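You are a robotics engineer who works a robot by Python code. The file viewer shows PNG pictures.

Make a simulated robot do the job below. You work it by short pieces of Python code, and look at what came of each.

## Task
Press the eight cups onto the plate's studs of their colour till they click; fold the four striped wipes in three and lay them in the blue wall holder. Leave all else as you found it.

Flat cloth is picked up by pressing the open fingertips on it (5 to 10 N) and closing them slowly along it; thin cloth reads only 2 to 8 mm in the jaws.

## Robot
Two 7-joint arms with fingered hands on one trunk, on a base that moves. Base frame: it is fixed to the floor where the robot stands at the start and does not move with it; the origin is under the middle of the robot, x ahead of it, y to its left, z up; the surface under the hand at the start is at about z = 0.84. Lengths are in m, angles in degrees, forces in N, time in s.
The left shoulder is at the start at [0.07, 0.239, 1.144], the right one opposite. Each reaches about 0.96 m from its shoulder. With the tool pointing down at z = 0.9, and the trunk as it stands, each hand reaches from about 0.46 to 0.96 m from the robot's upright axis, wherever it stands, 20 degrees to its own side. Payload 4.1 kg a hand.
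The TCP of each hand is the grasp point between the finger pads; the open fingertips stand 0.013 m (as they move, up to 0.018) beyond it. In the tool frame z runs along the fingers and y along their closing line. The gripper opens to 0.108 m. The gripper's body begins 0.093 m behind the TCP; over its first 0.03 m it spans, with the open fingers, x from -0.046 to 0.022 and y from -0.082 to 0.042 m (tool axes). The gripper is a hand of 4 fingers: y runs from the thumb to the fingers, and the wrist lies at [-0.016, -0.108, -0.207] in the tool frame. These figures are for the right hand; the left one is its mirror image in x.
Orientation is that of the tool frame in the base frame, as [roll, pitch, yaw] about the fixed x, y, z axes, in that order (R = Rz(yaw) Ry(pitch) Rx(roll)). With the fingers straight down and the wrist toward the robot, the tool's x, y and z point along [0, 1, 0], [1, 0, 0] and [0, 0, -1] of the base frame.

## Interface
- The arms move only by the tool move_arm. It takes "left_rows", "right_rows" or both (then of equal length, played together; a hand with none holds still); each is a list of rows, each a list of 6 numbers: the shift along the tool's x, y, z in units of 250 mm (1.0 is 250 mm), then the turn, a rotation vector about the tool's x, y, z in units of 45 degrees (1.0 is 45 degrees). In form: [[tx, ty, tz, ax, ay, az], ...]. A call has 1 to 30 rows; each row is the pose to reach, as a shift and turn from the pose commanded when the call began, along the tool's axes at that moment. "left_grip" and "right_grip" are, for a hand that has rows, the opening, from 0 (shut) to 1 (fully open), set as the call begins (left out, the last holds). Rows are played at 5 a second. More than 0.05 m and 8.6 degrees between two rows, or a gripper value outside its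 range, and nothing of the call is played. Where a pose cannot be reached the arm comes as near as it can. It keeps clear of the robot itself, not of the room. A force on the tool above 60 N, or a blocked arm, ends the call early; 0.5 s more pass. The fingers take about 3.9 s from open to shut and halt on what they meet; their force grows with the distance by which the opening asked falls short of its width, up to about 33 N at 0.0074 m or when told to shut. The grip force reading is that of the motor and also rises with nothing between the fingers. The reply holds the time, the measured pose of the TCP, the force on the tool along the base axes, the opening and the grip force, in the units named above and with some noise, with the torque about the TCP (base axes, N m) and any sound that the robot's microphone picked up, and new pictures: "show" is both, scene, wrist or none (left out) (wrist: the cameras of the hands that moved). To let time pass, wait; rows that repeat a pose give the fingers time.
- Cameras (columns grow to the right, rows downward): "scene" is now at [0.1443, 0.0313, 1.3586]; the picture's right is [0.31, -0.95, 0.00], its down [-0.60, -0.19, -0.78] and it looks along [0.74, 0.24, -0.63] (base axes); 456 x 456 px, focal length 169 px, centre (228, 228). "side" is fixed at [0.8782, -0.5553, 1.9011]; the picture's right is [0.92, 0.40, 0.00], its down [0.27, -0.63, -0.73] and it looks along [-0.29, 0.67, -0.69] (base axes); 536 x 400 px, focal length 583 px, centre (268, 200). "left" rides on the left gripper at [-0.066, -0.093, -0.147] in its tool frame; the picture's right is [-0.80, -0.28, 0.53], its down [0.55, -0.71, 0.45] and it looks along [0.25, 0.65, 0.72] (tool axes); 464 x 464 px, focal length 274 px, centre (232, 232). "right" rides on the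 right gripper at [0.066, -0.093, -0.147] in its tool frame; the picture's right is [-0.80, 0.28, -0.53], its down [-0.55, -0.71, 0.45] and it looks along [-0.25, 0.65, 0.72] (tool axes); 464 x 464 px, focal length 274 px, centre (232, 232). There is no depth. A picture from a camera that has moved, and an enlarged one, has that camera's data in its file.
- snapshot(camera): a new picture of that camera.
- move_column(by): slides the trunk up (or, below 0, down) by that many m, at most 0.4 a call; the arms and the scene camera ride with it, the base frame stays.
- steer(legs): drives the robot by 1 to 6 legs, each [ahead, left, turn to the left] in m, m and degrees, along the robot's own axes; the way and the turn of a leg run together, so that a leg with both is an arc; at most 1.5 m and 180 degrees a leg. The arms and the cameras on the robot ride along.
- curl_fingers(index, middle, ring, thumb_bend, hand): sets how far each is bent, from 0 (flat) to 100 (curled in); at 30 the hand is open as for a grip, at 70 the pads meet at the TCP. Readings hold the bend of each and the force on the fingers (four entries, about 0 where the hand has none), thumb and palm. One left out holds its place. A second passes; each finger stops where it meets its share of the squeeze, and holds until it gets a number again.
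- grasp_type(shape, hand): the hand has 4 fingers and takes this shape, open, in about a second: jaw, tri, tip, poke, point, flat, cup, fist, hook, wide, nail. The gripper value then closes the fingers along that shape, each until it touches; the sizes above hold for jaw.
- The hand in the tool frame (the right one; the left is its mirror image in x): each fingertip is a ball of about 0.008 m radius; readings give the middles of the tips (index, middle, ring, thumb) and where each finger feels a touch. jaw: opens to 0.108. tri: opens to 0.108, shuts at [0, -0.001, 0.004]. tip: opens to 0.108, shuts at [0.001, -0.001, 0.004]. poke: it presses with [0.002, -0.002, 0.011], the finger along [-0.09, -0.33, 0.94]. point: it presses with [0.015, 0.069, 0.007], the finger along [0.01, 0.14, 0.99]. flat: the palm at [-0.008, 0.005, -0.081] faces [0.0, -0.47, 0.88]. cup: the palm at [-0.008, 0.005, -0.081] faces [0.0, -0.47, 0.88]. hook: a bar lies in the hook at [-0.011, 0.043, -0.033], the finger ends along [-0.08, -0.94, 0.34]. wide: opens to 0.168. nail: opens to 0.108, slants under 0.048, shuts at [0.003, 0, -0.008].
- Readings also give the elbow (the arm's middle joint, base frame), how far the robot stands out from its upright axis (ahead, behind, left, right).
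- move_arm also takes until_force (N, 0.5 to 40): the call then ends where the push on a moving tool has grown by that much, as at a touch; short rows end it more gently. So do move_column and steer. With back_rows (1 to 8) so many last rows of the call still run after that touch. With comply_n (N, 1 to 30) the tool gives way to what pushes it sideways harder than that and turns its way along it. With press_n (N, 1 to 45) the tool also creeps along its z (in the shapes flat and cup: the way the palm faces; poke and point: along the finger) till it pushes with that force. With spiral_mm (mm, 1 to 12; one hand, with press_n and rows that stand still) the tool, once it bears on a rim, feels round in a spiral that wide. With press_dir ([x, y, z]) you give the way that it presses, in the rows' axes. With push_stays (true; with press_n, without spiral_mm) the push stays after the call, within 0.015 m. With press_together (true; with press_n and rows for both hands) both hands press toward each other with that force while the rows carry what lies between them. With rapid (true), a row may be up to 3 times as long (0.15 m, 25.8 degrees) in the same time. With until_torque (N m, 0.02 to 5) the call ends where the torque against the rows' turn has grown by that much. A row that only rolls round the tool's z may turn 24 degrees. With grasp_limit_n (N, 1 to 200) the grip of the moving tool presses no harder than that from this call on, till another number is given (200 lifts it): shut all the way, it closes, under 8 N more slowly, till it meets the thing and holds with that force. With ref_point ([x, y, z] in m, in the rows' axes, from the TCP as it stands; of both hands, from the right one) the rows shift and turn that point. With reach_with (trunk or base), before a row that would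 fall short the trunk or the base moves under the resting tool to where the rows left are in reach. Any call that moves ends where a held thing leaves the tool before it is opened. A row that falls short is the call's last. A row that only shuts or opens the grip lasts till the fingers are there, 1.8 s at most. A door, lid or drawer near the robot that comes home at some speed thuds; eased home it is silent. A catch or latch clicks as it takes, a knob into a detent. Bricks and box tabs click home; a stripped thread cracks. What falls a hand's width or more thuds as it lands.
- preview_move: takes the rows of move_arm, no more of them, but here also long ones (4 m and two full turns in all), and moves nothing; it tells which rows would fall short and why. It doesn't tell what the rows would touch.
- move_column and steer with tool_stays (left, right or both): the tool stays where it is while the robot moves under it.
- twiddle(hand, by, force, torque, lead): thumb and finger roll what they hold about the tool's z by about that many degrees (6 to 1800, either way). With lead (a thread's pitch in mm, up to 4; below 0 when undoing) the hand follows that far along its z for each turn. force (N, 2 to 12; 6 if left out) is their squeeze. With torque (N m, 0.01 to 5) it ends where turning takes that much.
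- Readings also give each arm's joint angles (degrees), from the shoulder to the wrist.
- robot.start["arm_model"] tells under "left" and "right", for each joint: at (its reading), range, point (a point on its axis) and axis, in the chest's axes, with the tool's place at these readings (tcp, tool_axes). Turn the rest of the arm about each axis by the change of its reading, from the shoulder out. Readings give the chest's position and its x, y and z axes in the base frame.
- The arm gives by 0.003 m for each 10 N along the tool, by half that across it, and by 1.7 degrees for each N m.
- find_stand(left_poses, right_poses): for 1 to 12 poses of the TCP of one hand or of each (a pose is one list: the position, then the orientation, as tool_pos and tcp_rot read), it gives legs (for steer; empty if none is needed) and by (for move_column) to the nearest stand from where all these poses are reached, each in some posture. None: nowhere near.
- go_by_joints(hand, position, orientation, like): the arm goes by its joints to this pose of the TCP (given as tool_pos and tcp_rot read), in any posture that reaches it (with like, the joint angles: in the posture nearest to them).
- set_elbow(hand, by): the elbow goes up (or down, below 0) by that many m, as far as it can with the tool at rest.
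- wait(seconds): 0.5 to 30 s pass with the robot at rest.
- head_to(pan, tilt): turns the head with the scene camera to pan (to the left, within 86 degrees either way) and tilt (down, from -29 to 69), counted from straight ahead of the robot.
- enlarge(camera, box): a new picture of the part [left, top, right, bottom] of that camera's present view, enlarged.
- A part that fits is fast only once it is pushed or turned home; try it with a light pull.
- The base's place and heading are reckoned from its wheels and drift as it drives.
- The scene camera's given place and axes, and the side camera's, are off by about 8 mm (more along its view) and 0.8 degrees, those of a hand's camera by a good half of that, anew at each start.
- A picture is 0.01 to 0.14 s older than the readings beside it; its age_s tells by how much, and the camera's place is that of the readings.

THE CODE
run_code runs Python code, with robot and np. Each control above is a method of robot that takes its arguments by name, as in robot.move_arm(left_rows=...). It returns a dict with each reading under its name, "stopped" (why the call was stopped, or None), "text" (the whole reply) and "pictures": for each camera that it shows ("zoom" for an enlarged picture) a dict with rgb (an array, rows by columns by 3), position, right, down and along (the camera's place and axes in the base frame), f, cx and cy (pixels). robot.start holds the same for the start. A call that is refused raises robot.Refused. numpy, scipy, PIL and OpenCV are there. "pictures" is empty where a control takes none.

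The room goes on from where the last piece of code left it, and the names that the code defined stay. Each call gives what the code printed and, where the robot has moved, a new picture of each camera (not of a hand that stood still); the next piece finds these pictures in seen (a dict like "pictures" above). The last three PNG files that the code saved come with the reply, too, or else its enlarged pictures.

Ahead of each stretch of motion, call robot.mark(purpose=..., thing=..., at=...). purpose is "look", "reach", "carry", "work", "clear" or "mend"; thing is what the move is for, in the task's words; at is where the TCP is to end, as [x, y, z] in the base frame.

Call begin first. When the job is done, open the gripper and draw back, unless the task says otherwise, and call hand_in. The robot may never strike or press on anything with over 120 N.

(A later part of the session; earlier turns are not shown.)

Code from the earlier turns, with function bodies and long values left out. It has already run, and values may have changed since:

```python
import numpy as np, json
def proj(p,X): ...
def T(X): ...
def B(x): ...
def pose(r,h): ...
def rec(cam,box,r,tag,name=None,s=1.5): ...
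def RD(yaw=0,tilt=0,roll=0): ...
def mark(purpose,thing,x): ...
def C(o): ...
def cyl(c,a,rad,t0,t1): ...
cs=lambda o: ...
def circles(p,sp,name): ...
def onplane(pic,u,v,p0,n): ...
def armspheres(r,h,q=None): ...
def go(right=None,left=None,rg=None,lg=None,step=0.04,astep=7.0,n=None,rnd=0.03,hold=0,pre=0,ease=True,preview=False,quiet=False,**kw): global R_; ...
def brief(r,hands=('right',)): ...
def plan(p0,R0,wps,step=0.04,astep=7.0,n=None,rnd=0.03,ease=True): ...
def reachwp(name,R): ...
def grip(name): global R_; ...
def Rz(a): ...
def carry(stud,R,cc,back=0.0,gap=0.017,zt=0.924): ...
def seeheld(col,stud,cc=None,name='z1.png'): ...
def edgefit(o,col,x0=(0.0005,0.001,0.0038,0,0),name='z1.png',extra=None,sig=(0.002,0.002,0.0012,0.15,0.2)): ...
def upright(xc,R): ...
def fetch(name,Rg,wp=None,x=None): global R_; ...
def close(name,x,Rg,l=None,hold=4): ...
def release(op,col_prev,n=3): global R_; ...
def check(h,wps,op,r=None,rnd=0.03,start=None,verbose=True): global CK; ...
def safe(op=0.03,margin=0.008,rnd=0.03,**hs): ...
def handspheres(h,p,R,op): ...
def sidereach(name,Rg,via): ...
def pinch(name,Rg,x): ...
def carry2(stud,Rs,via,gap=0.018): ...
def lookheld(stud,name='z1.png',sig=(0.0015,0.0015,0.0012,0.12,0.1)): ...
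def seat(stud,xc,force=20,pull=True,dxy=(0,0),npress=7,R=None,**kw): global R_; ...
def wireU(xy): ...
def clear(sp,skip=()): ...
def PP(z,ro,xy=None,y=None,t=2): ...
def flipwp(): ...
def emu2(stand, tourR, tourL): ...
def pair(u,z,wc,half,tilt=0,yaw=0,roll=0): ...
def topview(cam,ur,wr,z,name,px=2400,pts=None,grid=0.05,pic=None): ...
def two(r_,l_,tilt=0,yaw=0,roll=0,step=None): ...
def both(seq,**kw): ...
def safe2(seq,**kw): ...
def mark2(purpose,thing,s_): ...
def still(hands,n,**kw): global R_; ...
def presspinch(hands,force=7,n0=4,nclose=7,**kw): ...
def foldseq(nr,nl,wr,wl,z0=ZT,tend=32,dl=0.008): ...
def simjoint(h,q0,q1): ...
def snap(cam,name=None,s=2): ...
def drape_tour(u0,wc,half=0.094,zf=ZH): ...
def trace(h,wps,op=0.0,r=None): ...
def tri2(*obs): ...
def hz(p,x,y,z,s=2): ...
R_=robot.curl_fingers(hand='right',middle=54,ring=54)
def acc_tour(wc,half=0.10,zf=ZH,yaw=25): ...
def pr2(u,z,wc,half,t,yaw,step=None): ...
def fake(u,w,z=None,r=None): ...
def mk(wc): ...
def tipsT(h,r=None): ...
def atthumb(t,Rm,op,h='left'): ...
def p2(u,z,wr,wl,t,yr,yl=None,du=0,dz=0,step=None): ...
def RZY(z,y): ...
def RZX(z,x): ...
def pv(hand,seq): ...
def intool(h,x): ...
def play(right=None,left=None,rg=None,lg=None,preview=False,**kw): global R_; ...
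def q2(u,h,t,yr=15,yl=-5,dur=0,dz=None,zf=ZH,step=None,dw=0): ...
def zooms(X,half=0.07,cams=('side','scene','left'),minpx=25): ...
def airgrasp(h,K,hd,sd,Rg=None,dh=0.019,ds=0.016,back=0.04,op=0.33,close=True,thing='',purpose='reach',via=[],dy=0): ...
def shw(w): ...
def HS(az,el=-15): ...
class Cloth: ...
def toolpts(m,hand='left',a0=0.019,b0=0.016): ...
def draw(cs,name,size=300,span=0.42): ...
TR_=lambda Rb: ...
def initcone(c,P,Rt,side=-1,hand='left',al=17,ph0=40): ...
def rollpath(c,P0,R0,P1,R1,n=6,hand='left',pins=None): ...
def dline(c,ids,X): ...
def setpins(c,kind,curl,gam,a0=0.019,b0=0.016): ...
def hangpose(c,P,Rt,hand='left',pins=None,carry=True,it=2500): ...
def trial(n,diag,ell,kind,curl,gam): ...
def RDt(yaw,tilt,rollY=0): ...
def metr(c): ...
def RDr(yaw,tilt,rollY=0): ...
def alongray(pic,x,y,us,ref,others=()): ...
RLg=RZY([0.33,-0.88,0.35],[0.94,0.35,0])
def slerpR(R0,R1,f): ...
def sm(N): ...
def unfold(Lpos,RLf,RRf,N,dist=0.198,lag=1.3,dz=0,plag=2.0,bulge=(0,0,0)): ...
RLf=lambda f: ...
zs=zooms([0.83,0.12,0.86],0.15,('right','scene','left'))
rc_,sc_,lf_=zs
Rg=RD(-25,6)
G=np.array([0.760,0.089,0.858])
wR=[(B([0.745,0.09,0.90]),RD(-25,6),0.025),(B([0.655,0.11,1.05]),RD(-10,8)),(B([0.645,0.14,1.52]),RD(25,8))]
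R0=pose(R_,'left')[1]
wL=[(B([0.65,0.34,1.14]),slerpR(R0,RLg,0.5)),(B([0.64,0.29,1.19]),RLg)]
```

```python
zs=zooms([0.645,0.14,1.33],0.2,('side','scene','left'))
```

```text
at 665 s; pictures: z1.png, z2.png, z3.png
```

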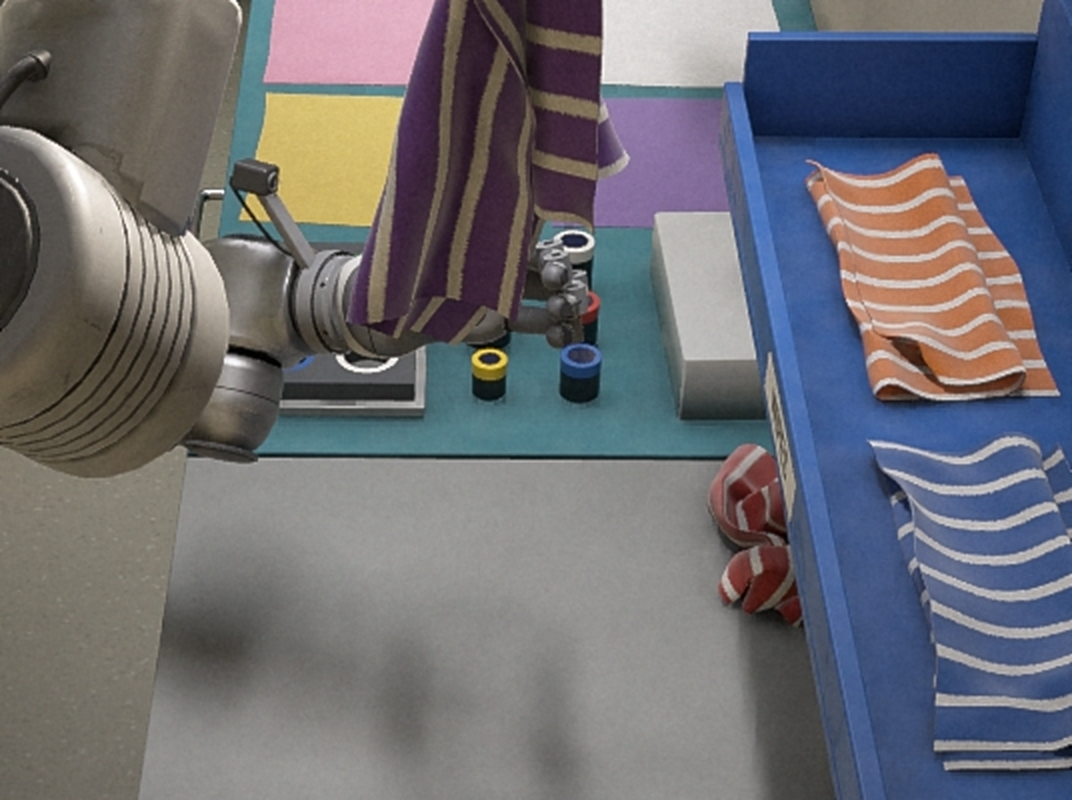

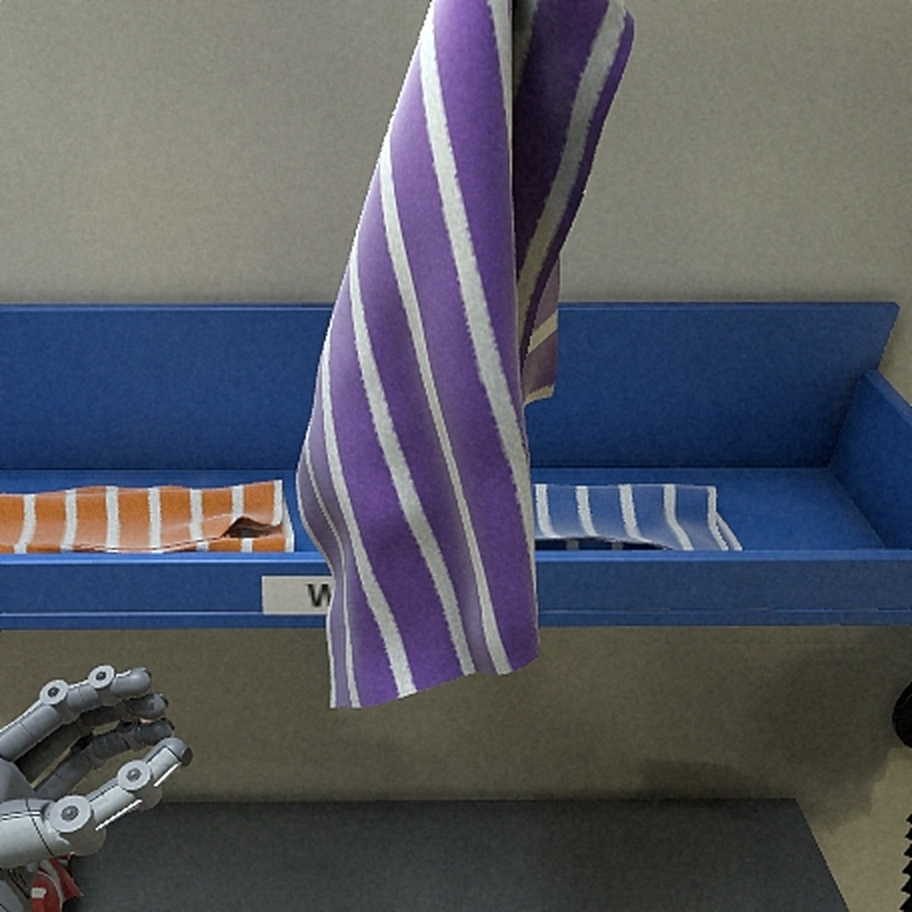

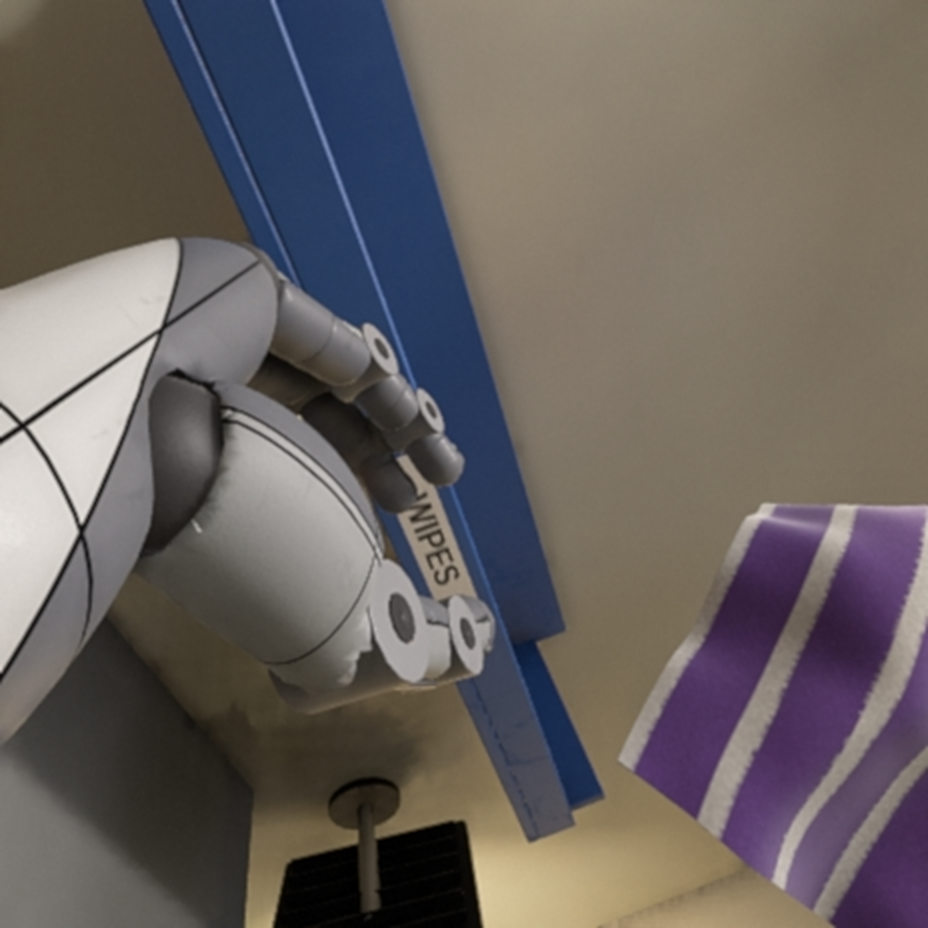

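```python
sd_=rec('side',[240,10,340,110],R_,'s','z1.png',2)
sc_=rec('scene',[210,130,280,200],R_,'s','z2.png',2)
lf_=rec('left',[304,254,464,464],R_,'s','z3.png',2)
```

```text
at 665 s; pictures: z1.png, z2.png, z3.png
```

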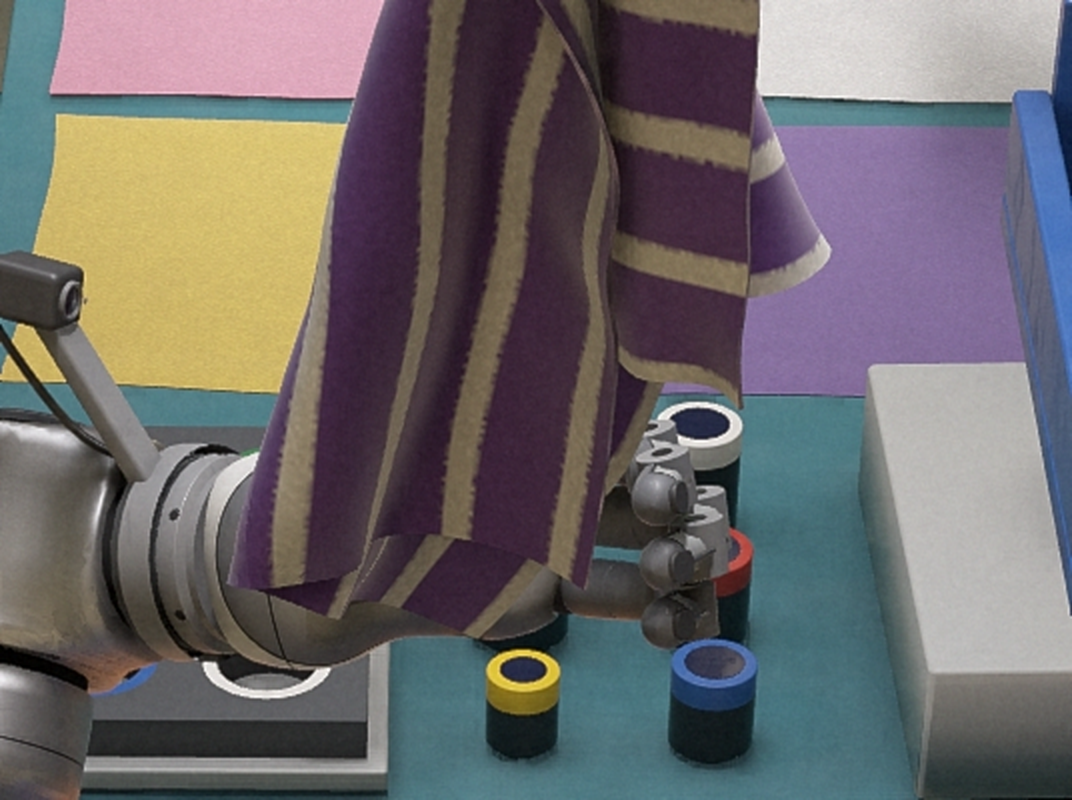

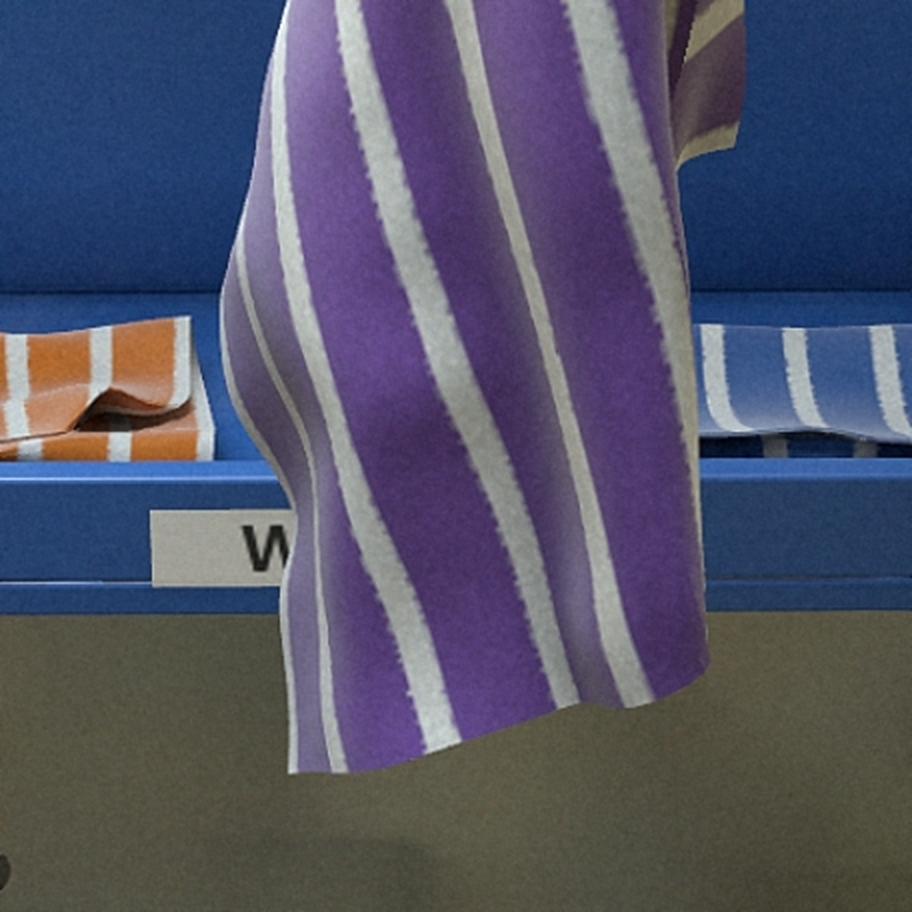

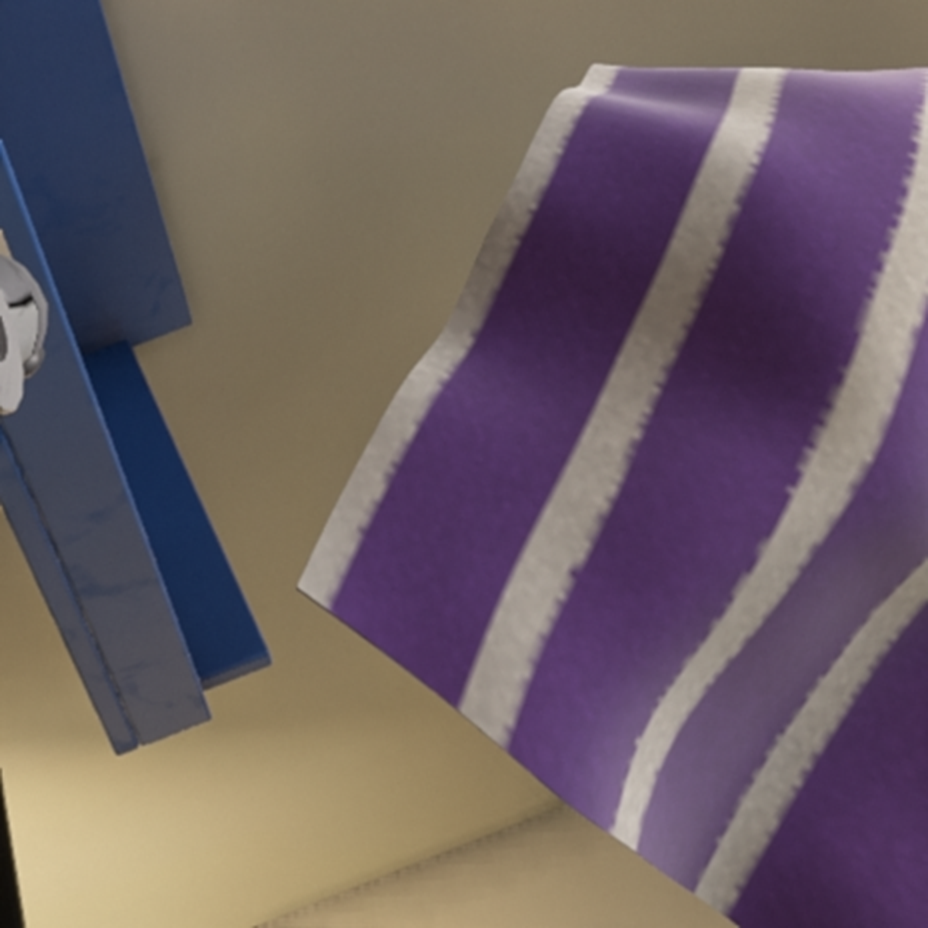

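```python
K,e=tri2((sd_,478,640,2),(sc_,288,773,2),(lf_,297,589,2)); print('corner',K,e)
H1,e=tri2((sd_,392,604,2),(sc_,339,772,2),(lf_,484,728,2)); print('hem1',H1,e)
H2,e=tri2((sd_,337,615,2),(sc_,443,748,2),(lf_,624,840,2)); print('hem2',H2,e)
print('hem3',tri2((sc_,568,705,2),(lf_,717,908,2)))
S1,e=tri2((sc_,292,560,2),(lf_,432,348,2)); print('side',S1,e)
print('other bottom corner',tri2((sd_,586,587,2),(sc_,690,640,2)))
print('top hem corner',tri2((sd_,741,408,2),(sc_,735,148,2)))
for X in (H1,H2,S1): print((X-K)/np.linalg.norm(X-K))
```

```text
corner [0.612 0.196 1.222] [0.0011, 0.0008, 0.0013]
hem1 [0.589 0.185 1.239] [0.0012, 0.0006, 0.0011]
hem2 [0.577 0.163 1.253] [0.0022, 0.001, 0.0015]
hem3 (array([0.576, 0.136, 1.266]), [0.0003, 0.0003])
side [0.644 0.196 1.263] [0.0014, 0.0014]
other bottom corner (array([0.625, 0.112, 1.273]), [0.0204, 0.0204])
top hem corner (array([0.67 , 0.099, 1.347]), [0.0012, 0.0012])
[-0.7506 -0.359   0.5548]
[-0.6116 -0.5766  0.5417]
[0.6153 0.     0.7883]
at 665 s; pictures: none, as the robot has not moved
```

```python
def HSL(az,el=-5):
    a,e=np.radians([az,el]); return RZX([np.cos(a)*np.cos(e),np.sin(a)*np.cos(e),np.sin(e)],[0,0,-1])
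wR=[(B([0.635,0.135,1.50]),RD(90,-8)),(B([0.635,0.13,1.48]),RD(155,-27))]
wL=[(B([0.645,0.31,1.30]),HSL(-85,-3))]
if safe(op=0.036,right=wR,left=wL):
    mark('reach','purple wipe',[0.645,0.31,1.30]); go(right=wR,left=wL,astep=7.5)
```

```text
right arm (0.2793, 'wall', [0.635, 0.133, 1.492]) hand (0.2911, 'wall', [0.643, 0.139, 1.518]) ikerr 0.0 q [ 118.   41.  -68.   71.  129. -113.  -87.]
left arm (0.1352, 'table', [0.641, 0.293, 1.208]) hand (0.0949, 'holder lip', [0.642, 0.3, 1.245]) ikerr 0.0 q [ 40.  65. -48. 120.  -0. -11. 161.]
t=669.8 stopped=None
 right: T=[0.6349 0.1299 1.4793] y=[-0.807  0.376 -0.456] z=[ 0.413 -0.193 -0.89 ] F=[ 0.5 -1.1 -0.7] open=0.0 gf=15.0 ff=[0.0, 0.0, 0.0, 0.1, 0.0, 0.0] q=[ 122.   43.  -74.   72.  132. -110.  -89.]
 left: T=[0.6445 0.3097 1.2997] y=[0.996 0.087 0.002] z=[ 0.087 -0.995 -0.054] F=[ 2.3  2.9 -0.6] open=0.0368 gf=0.1 ff=[0.0, 0.1, 0.1, 0.0, 0.0, 0.0] q=[ 38.  63. -45. 124.  10. -14. 149.]
at 670 s; pictures: scene, right, left, side
```

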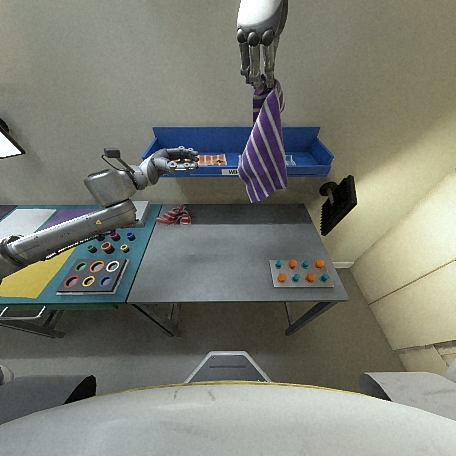

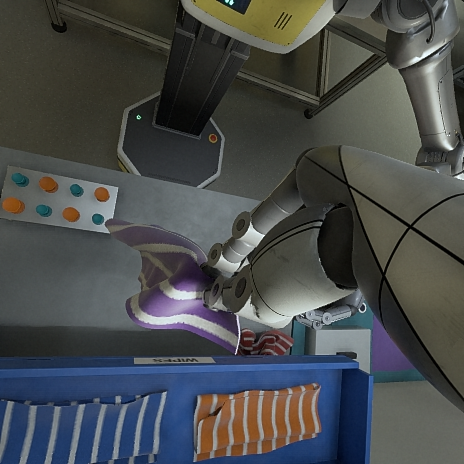

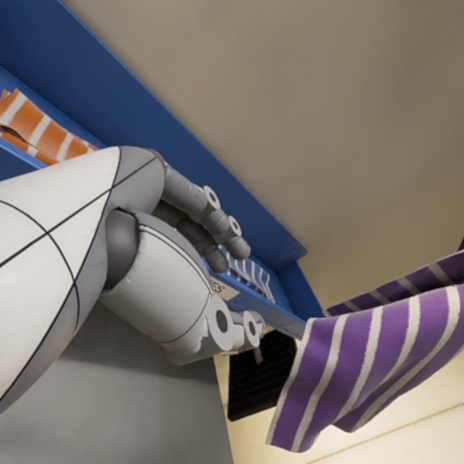

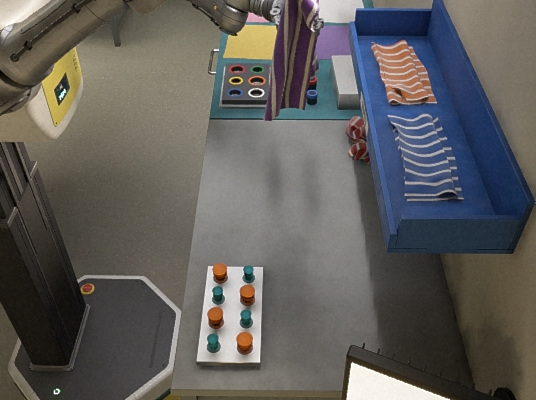

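```python
zs=zooms([0.64,0.16,1.32],0.13,('side','scene','left'))
```

```text
at 673 s; pictures: z1.png, z2.png, z3.png
```

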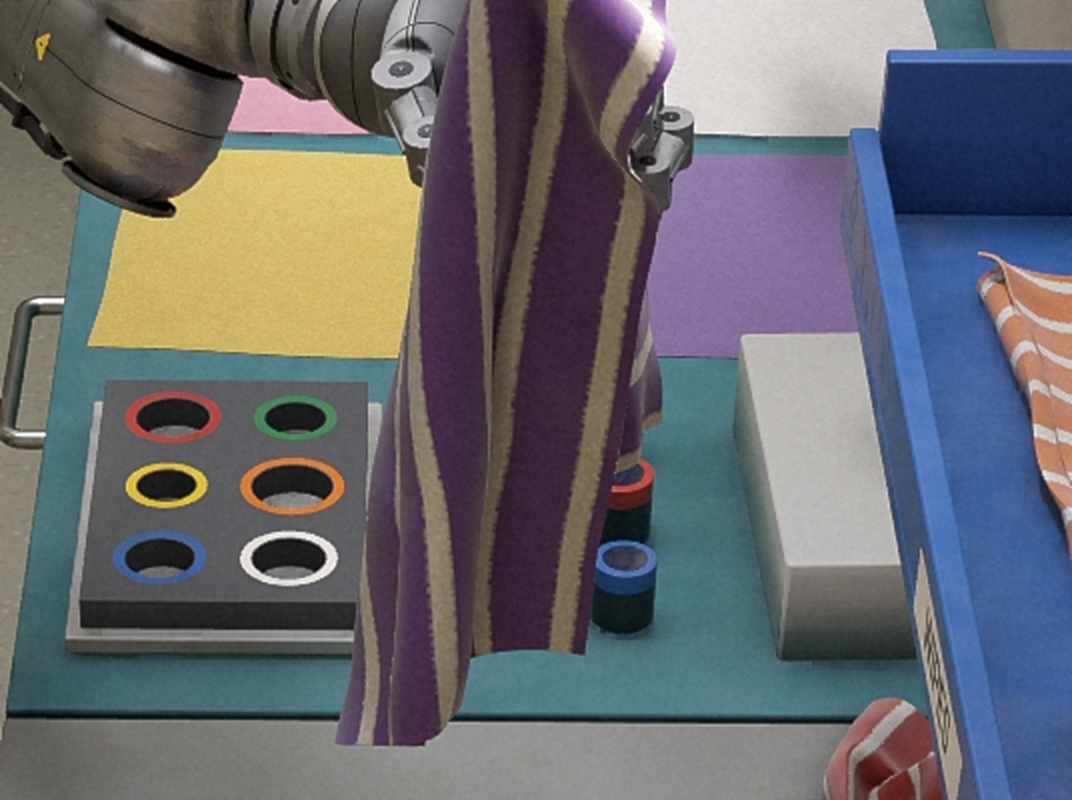

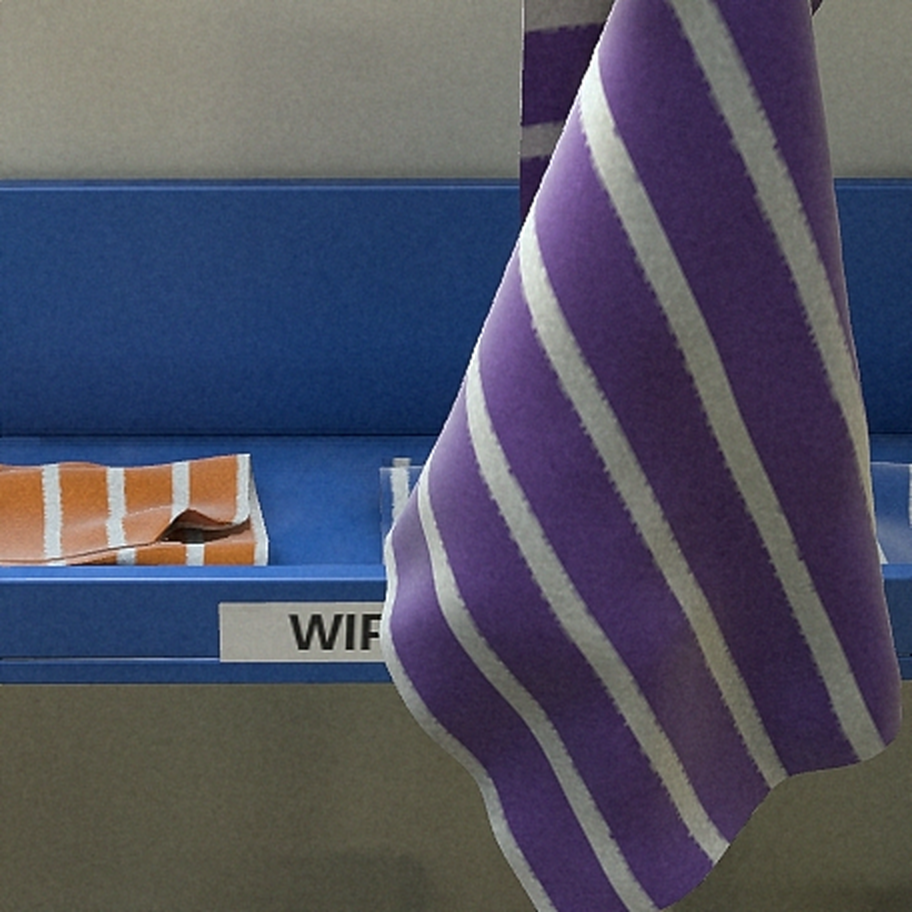

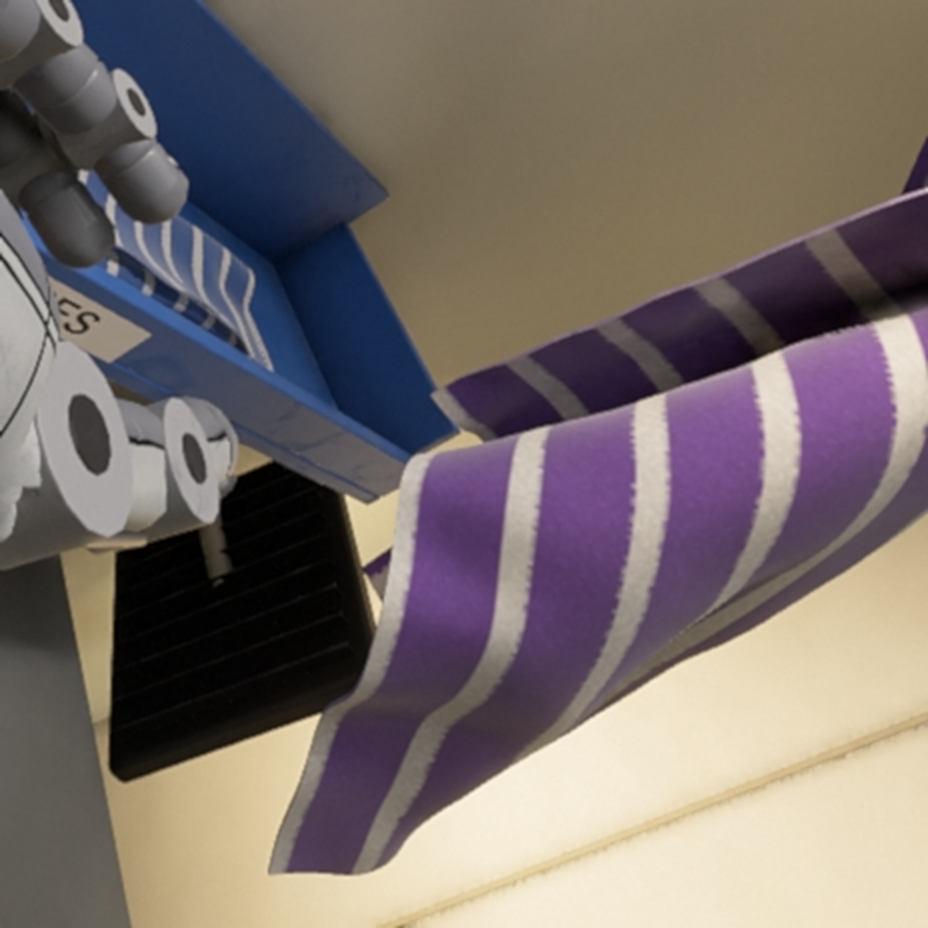

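```python
sd_,sc_,lf_=zs
print('TL',tri2((sd_,660,422,2),(lf_,430,396,2)))
for lp in ((605,325),(705,285),(820,238)):
    print(lp,tri2((sc_,521,140,2),(lf_,*lp,2)),tri2((sc_,523,18,2),(lf_,*lp,2)))
print('pleat',tri2((sc_,384,600,2),(lf_,415,457,2)))
print('BR',tri2((sd_,640,460,2),(lf_,364,570,2)))
alongray(sc_,521,140,(0.62,0.64,0.66,0.68),T(pose(R_,'right')[0]),(lf_,))
o=T(C(lf_)['position']); a=hz(lf_,430,396,o[2]-1.0); d=a-o
for u in (0.63,0.64,0.65,0.66,0.67):
    X=o+d*(u-o[0])/d[0]; print(X.round(3),np.round(proj(C(sc_),B(X)))*2,np.round(proj(C(sd_),B(X)))*2)
rec('right',[100,190,300,390],R_,'r','z1.png',2);
```

```text
TL (array([0.679, 0.141, 1.304]), [0.0002, 0.0002])
(605, 325) (array([0.675, 0.144, 1.376]), [0.0145, 0.0145]) (array([0.678, 0.145, 1.39 ]), [0.028, 0.028])
(705, 285) (array([0.666, 0.147, 1.393]), [0.0014, 0.0014]) (array([0.67 , 0.146, 1.405]), [0.0145, 0.0145])
(820, 238) (array([0.654, 0.153, 1.41 ]), [0.0119, 0.0119]) (array([0.66 , 0.15 , 1.422]), [0.0006, 0.0006])
pleat (array([0.644, 0.178, 1.29 ]), [0.0123, 0.0123])
BR (array([0.656, 0.155, 1.272]), [0.02, 0.02])
0.62 [0.62  0.153 1.408] 0.077 [[886.0, 386.0]]
0.64 [0.64  0.151 1.402] 0.08 [[802.0, 334.0]]
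0.66 [0.66  0.148 1.396] 0.089 [[730.0, 290.0]]
0.68 [0.68  0.145 1.39 ] 0.101 [[668.0, 250.0]]
[0.63  0.25  1.328] [138. 452.] [506. 192.]
[0.64  0.228 1.323] [218. 452.] [536. 236.]
[0.65  0.206 1.319] [296. 452.] [568. 282.]
[0.66  0.184 1.314] [370. 452.] [598. 328.]
[0.67  0.161 1.309] [440. 454.] [630. 376.]
at 673 s; pictures: z1.png
```

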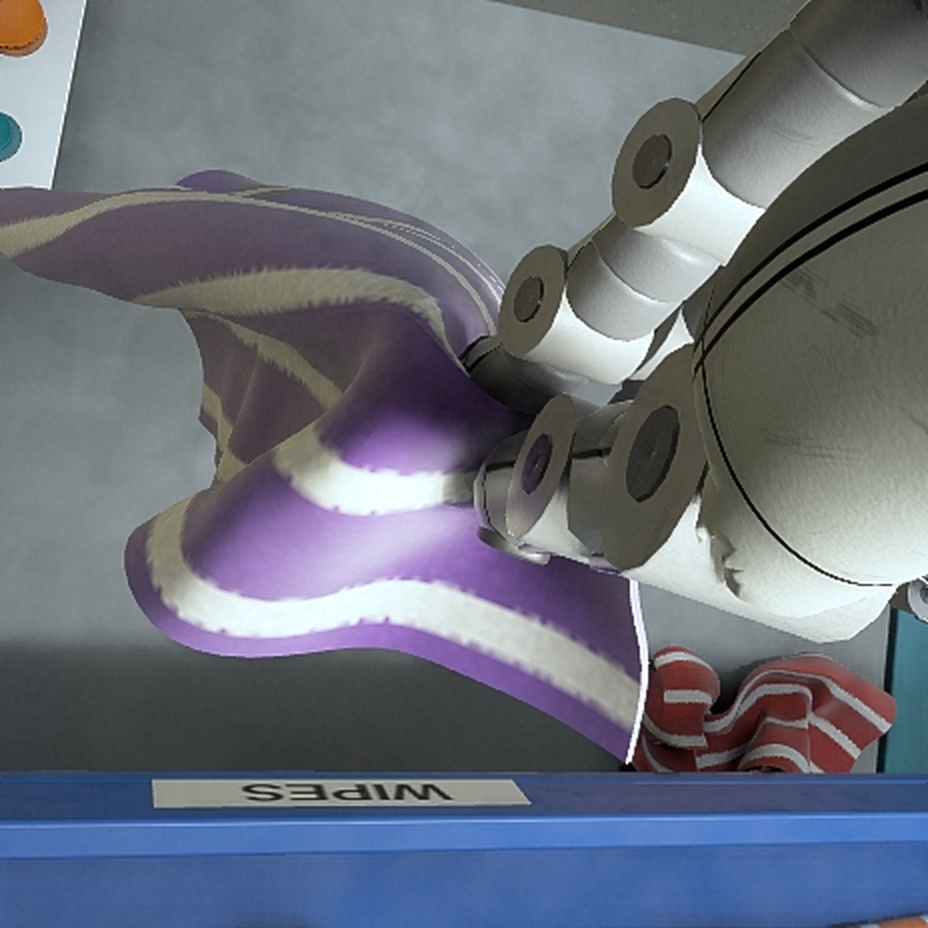

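```python
K=np.array([0.679,0.141,1.304]); h_=np.array([-0.14,0.07,0.99]); s_=np.array([-0.2,-0.97,-0.05]); s_-=h_*(s_@h_); s_/=np.linalg.norm(s_)
Rg=HSL(-116,-3); zt=T(Rg[:,2]); yt=T(Rg[:,1])
G=K+0.02*h_+0.018*s_-0.0035*zt+0.006*yt; print(G)
wL=[(B(G-0.065*s_-0.01*zt),Rg),(B(G-0.03*s_),Rg,0.025),(B(G),Rg,0.014)]
if safe(op=0.032,rnd=0.012,left=wL):
    mark('reach','purple wipe',G); go(left=wL,rnd=0.012,step=0.035,lg=0.28)
    rec('left',[180,160,400,380],R_,'l1','z1.png',2); rec('scene',[205,110,285,190],R_,'s','z2.png',2); rec('side',[270,0,360,90],R_,'s','z3.png',2)
```

```text
[0.6793 0.1253 1.3247]
left arm (0.0877, 'holder lip', [0.694, 0.183, 1.323]) hand (0.0808, 'holder lip', [0.695, 0.203, 1.321]) ikerr 0.0 q [ 75.  46. -78.  91.  18.  20. 154.]
t=676.5 stopped=None
 left: T=[0.6782 0.1251 1.3246] y=[ 0.896 -0.443  0.004] z=[-0.442 -0.895 -0.05 ] F=[ 2.4  3.  -3.3] open=0.032 gf=0.1 ff=[0.0, 0.0, 0.1, 0.0, 0.0, 0.1] q=[ 76.  47. -79.  94.  22.  19. 150.]
at 679 s; pictures: scene, left, side, z1.png, z2.png, z3.png
```

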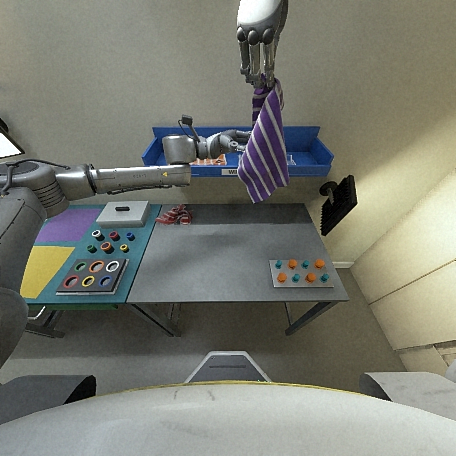

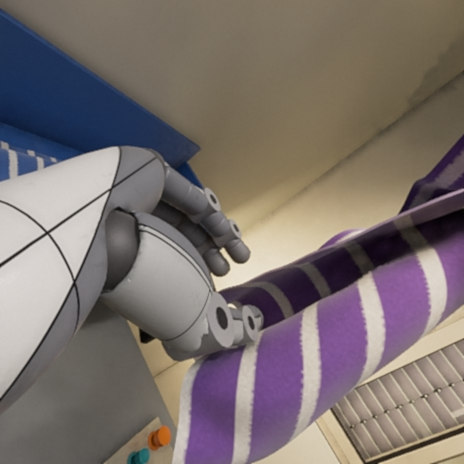

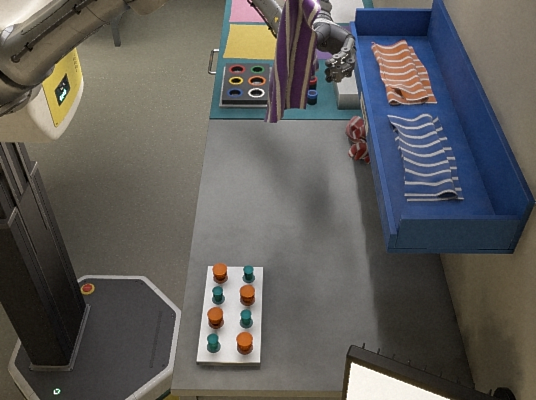

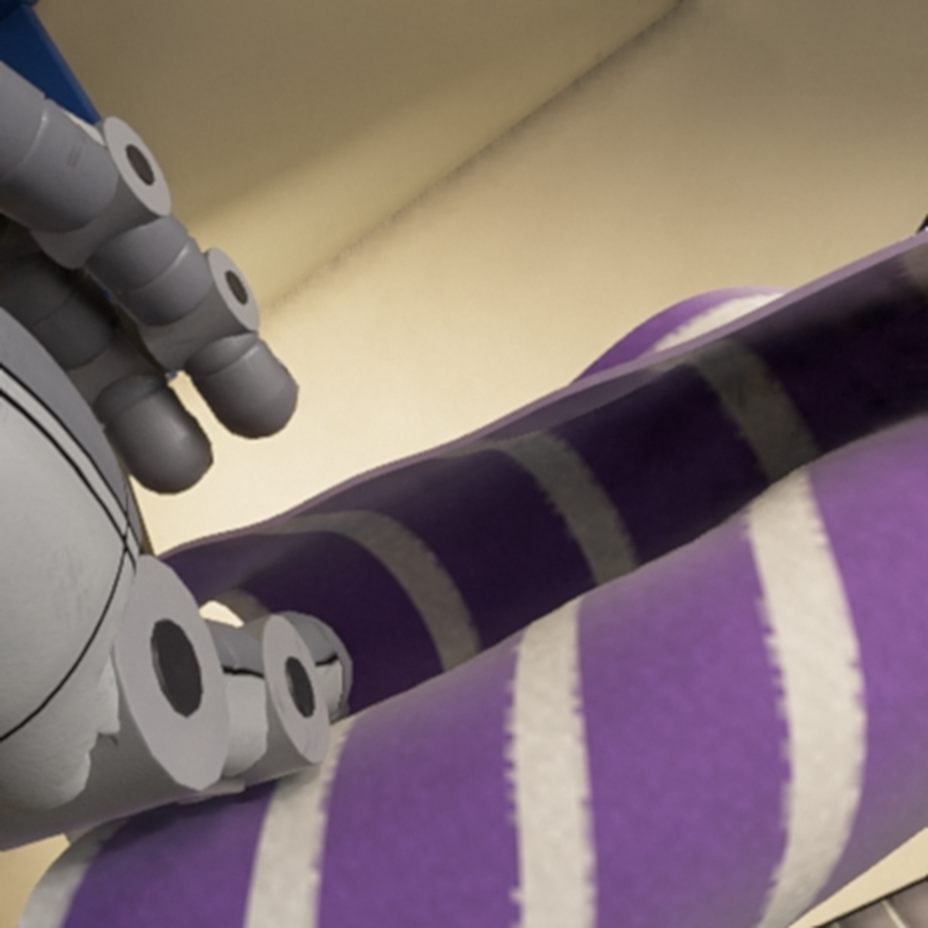

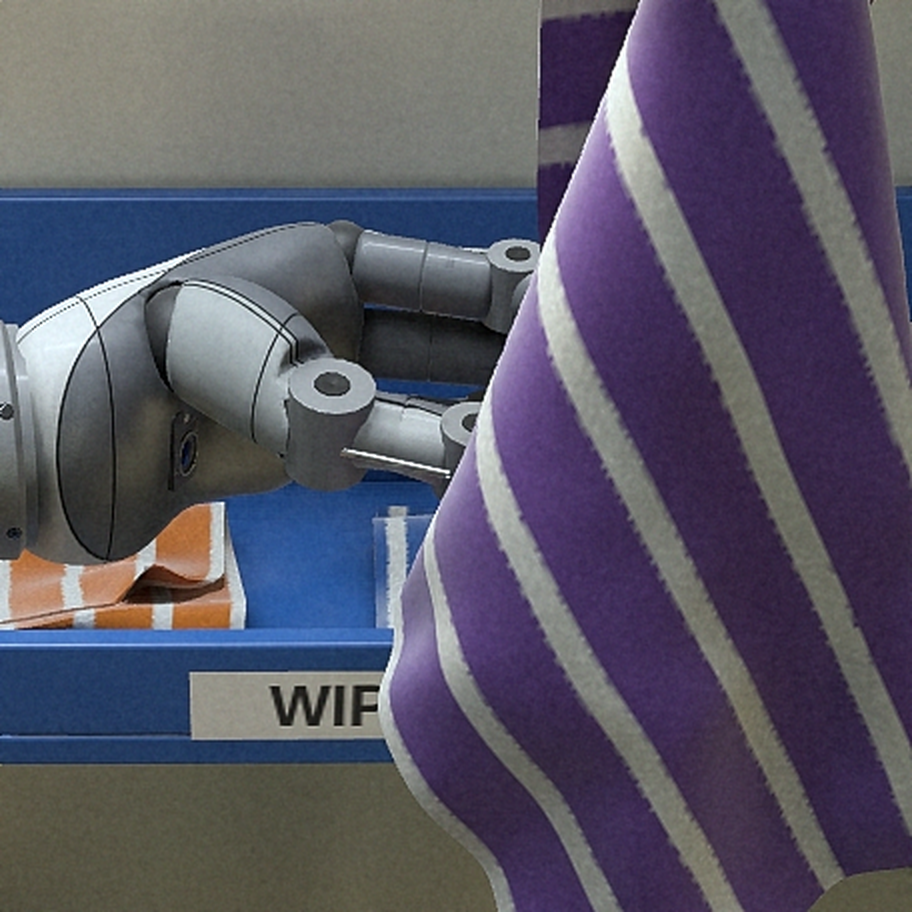

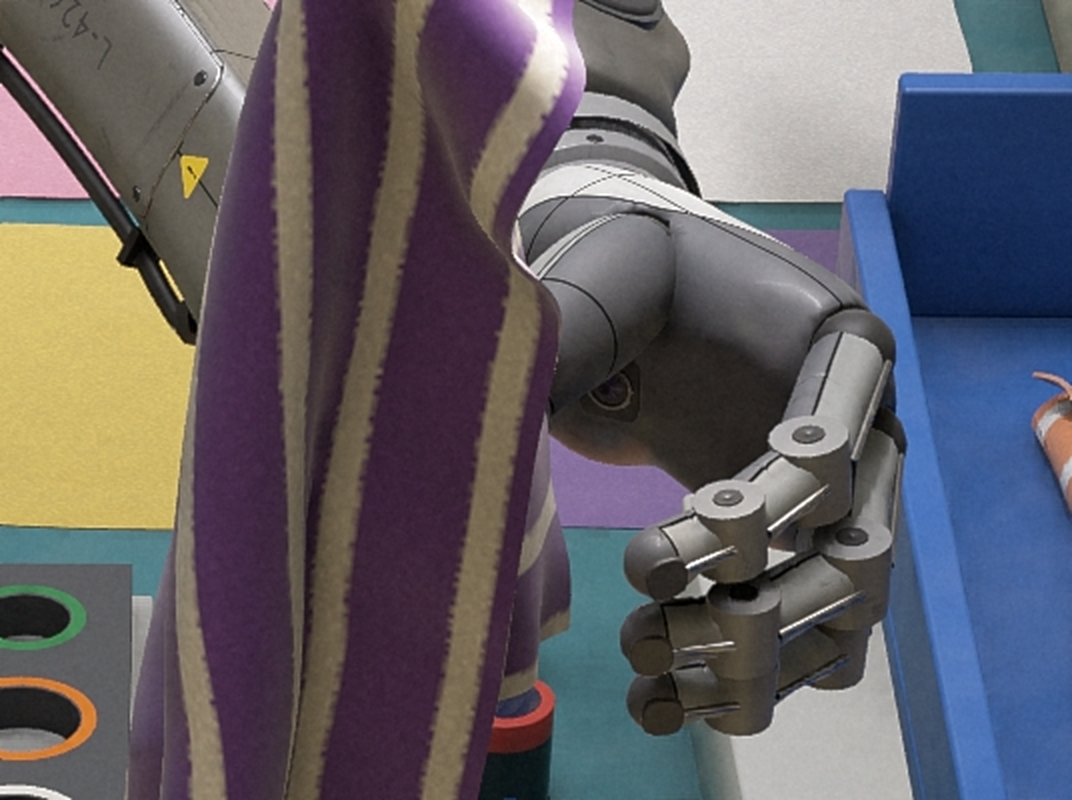

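```python
still(['left'],2,left_grip=0.0)
rec('left',[180,160,400,380],R_,'l1','z1.png',2)
def arcmove(Lpos,RLf,RRf,d1,N,lag=1.0,plag=1.0,slack=0.01,bulge=(0,0,0),ends=(True,True)):
    pL,RL0=pose(R_,'left'); pR,RR0=pose(R_,'right'); pL=T(pL); pR=T(pR); d0=pR-pL; r0=np.linalg.norm(d0); d0/=r0; d1=np.array(d1,float); r1=np.linalg.norm(d1); d1/=r1
    om=np.arccos(d0@d1); L=[];Rr=[]
    fl=RLf if callable(RLf) else (lambda f:slerpR(RL0,RLf,f)); fr=RRf if callable(RRf) else (lambda f:slerpR(RR0,RRf,f))
    for f in sm(N):
        g=f**lag; d=(np.sin((1-g)*om)*d0+np.sin(g*om)*d1)/np.sin(om); r=r0*(1-g)+r1*g-slack*np.sin(np.pi*g); k=f**plag
        P=pL*(1-k)+np.array(Lpos)*k+np.array(bulge)*np.sin(np.pi*f); L.append((B(P),fl(f))); Rr.append((B(P+r*d),fr(g)))
    return Rr,L
def runpair(Rr,L,op=0.0,purpose='work',thing='',**kw):
    s=play(right=Rr,left=L,preview=True).split('\n')[0]
    if 'every row' in s and check('right',Rr,op,rnd=0.005)>0.01 and check('left',L,op,rnd=0.005)>0.01:
        mark(purpose,thing,T(Rr[-1][0])); play(right=Rr,left=L,**kw); return True
    print('NOT RUN',s); return False
Rr,L=arcmove([0.675,0.27,1.45],RD(-20,15),RD(85,20),[-0.02,-0.152,0.0],16)
runpair(Rr,L,thing='purple wipe')
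snap('scene','z2.png',2)
```

```text
t=681.4 stopped=None
 left: T=[0.6783 0.125  1.3246] y=[ 0.896 -0.443  0.004] z=[-0.442 -0.895 -0.05 ] F=[ 2.2  3.1 -3.3] open=0.0 gf=14.9 ff=[0.0, 0.0, 0.0, 0.1, 0.1, 0.1] q=[ 76.  47. -80.  94.  22.  19. 150.]
  [left_mean force]: [0.93, 3.63, -3.26]
NOT RUN left hand would fall short: row 13, 14, 15, 16 (row 13: joint 3, 7 at its end (1 is at the shoulder); short by 0.007 m and 3.0 degrees; another posture of the arm reaches the last pose; with reach_with the robot looks for a place from which the rows are in reach)
at 682 s; pictures: scene, left, side, z1.png, z2.png
```

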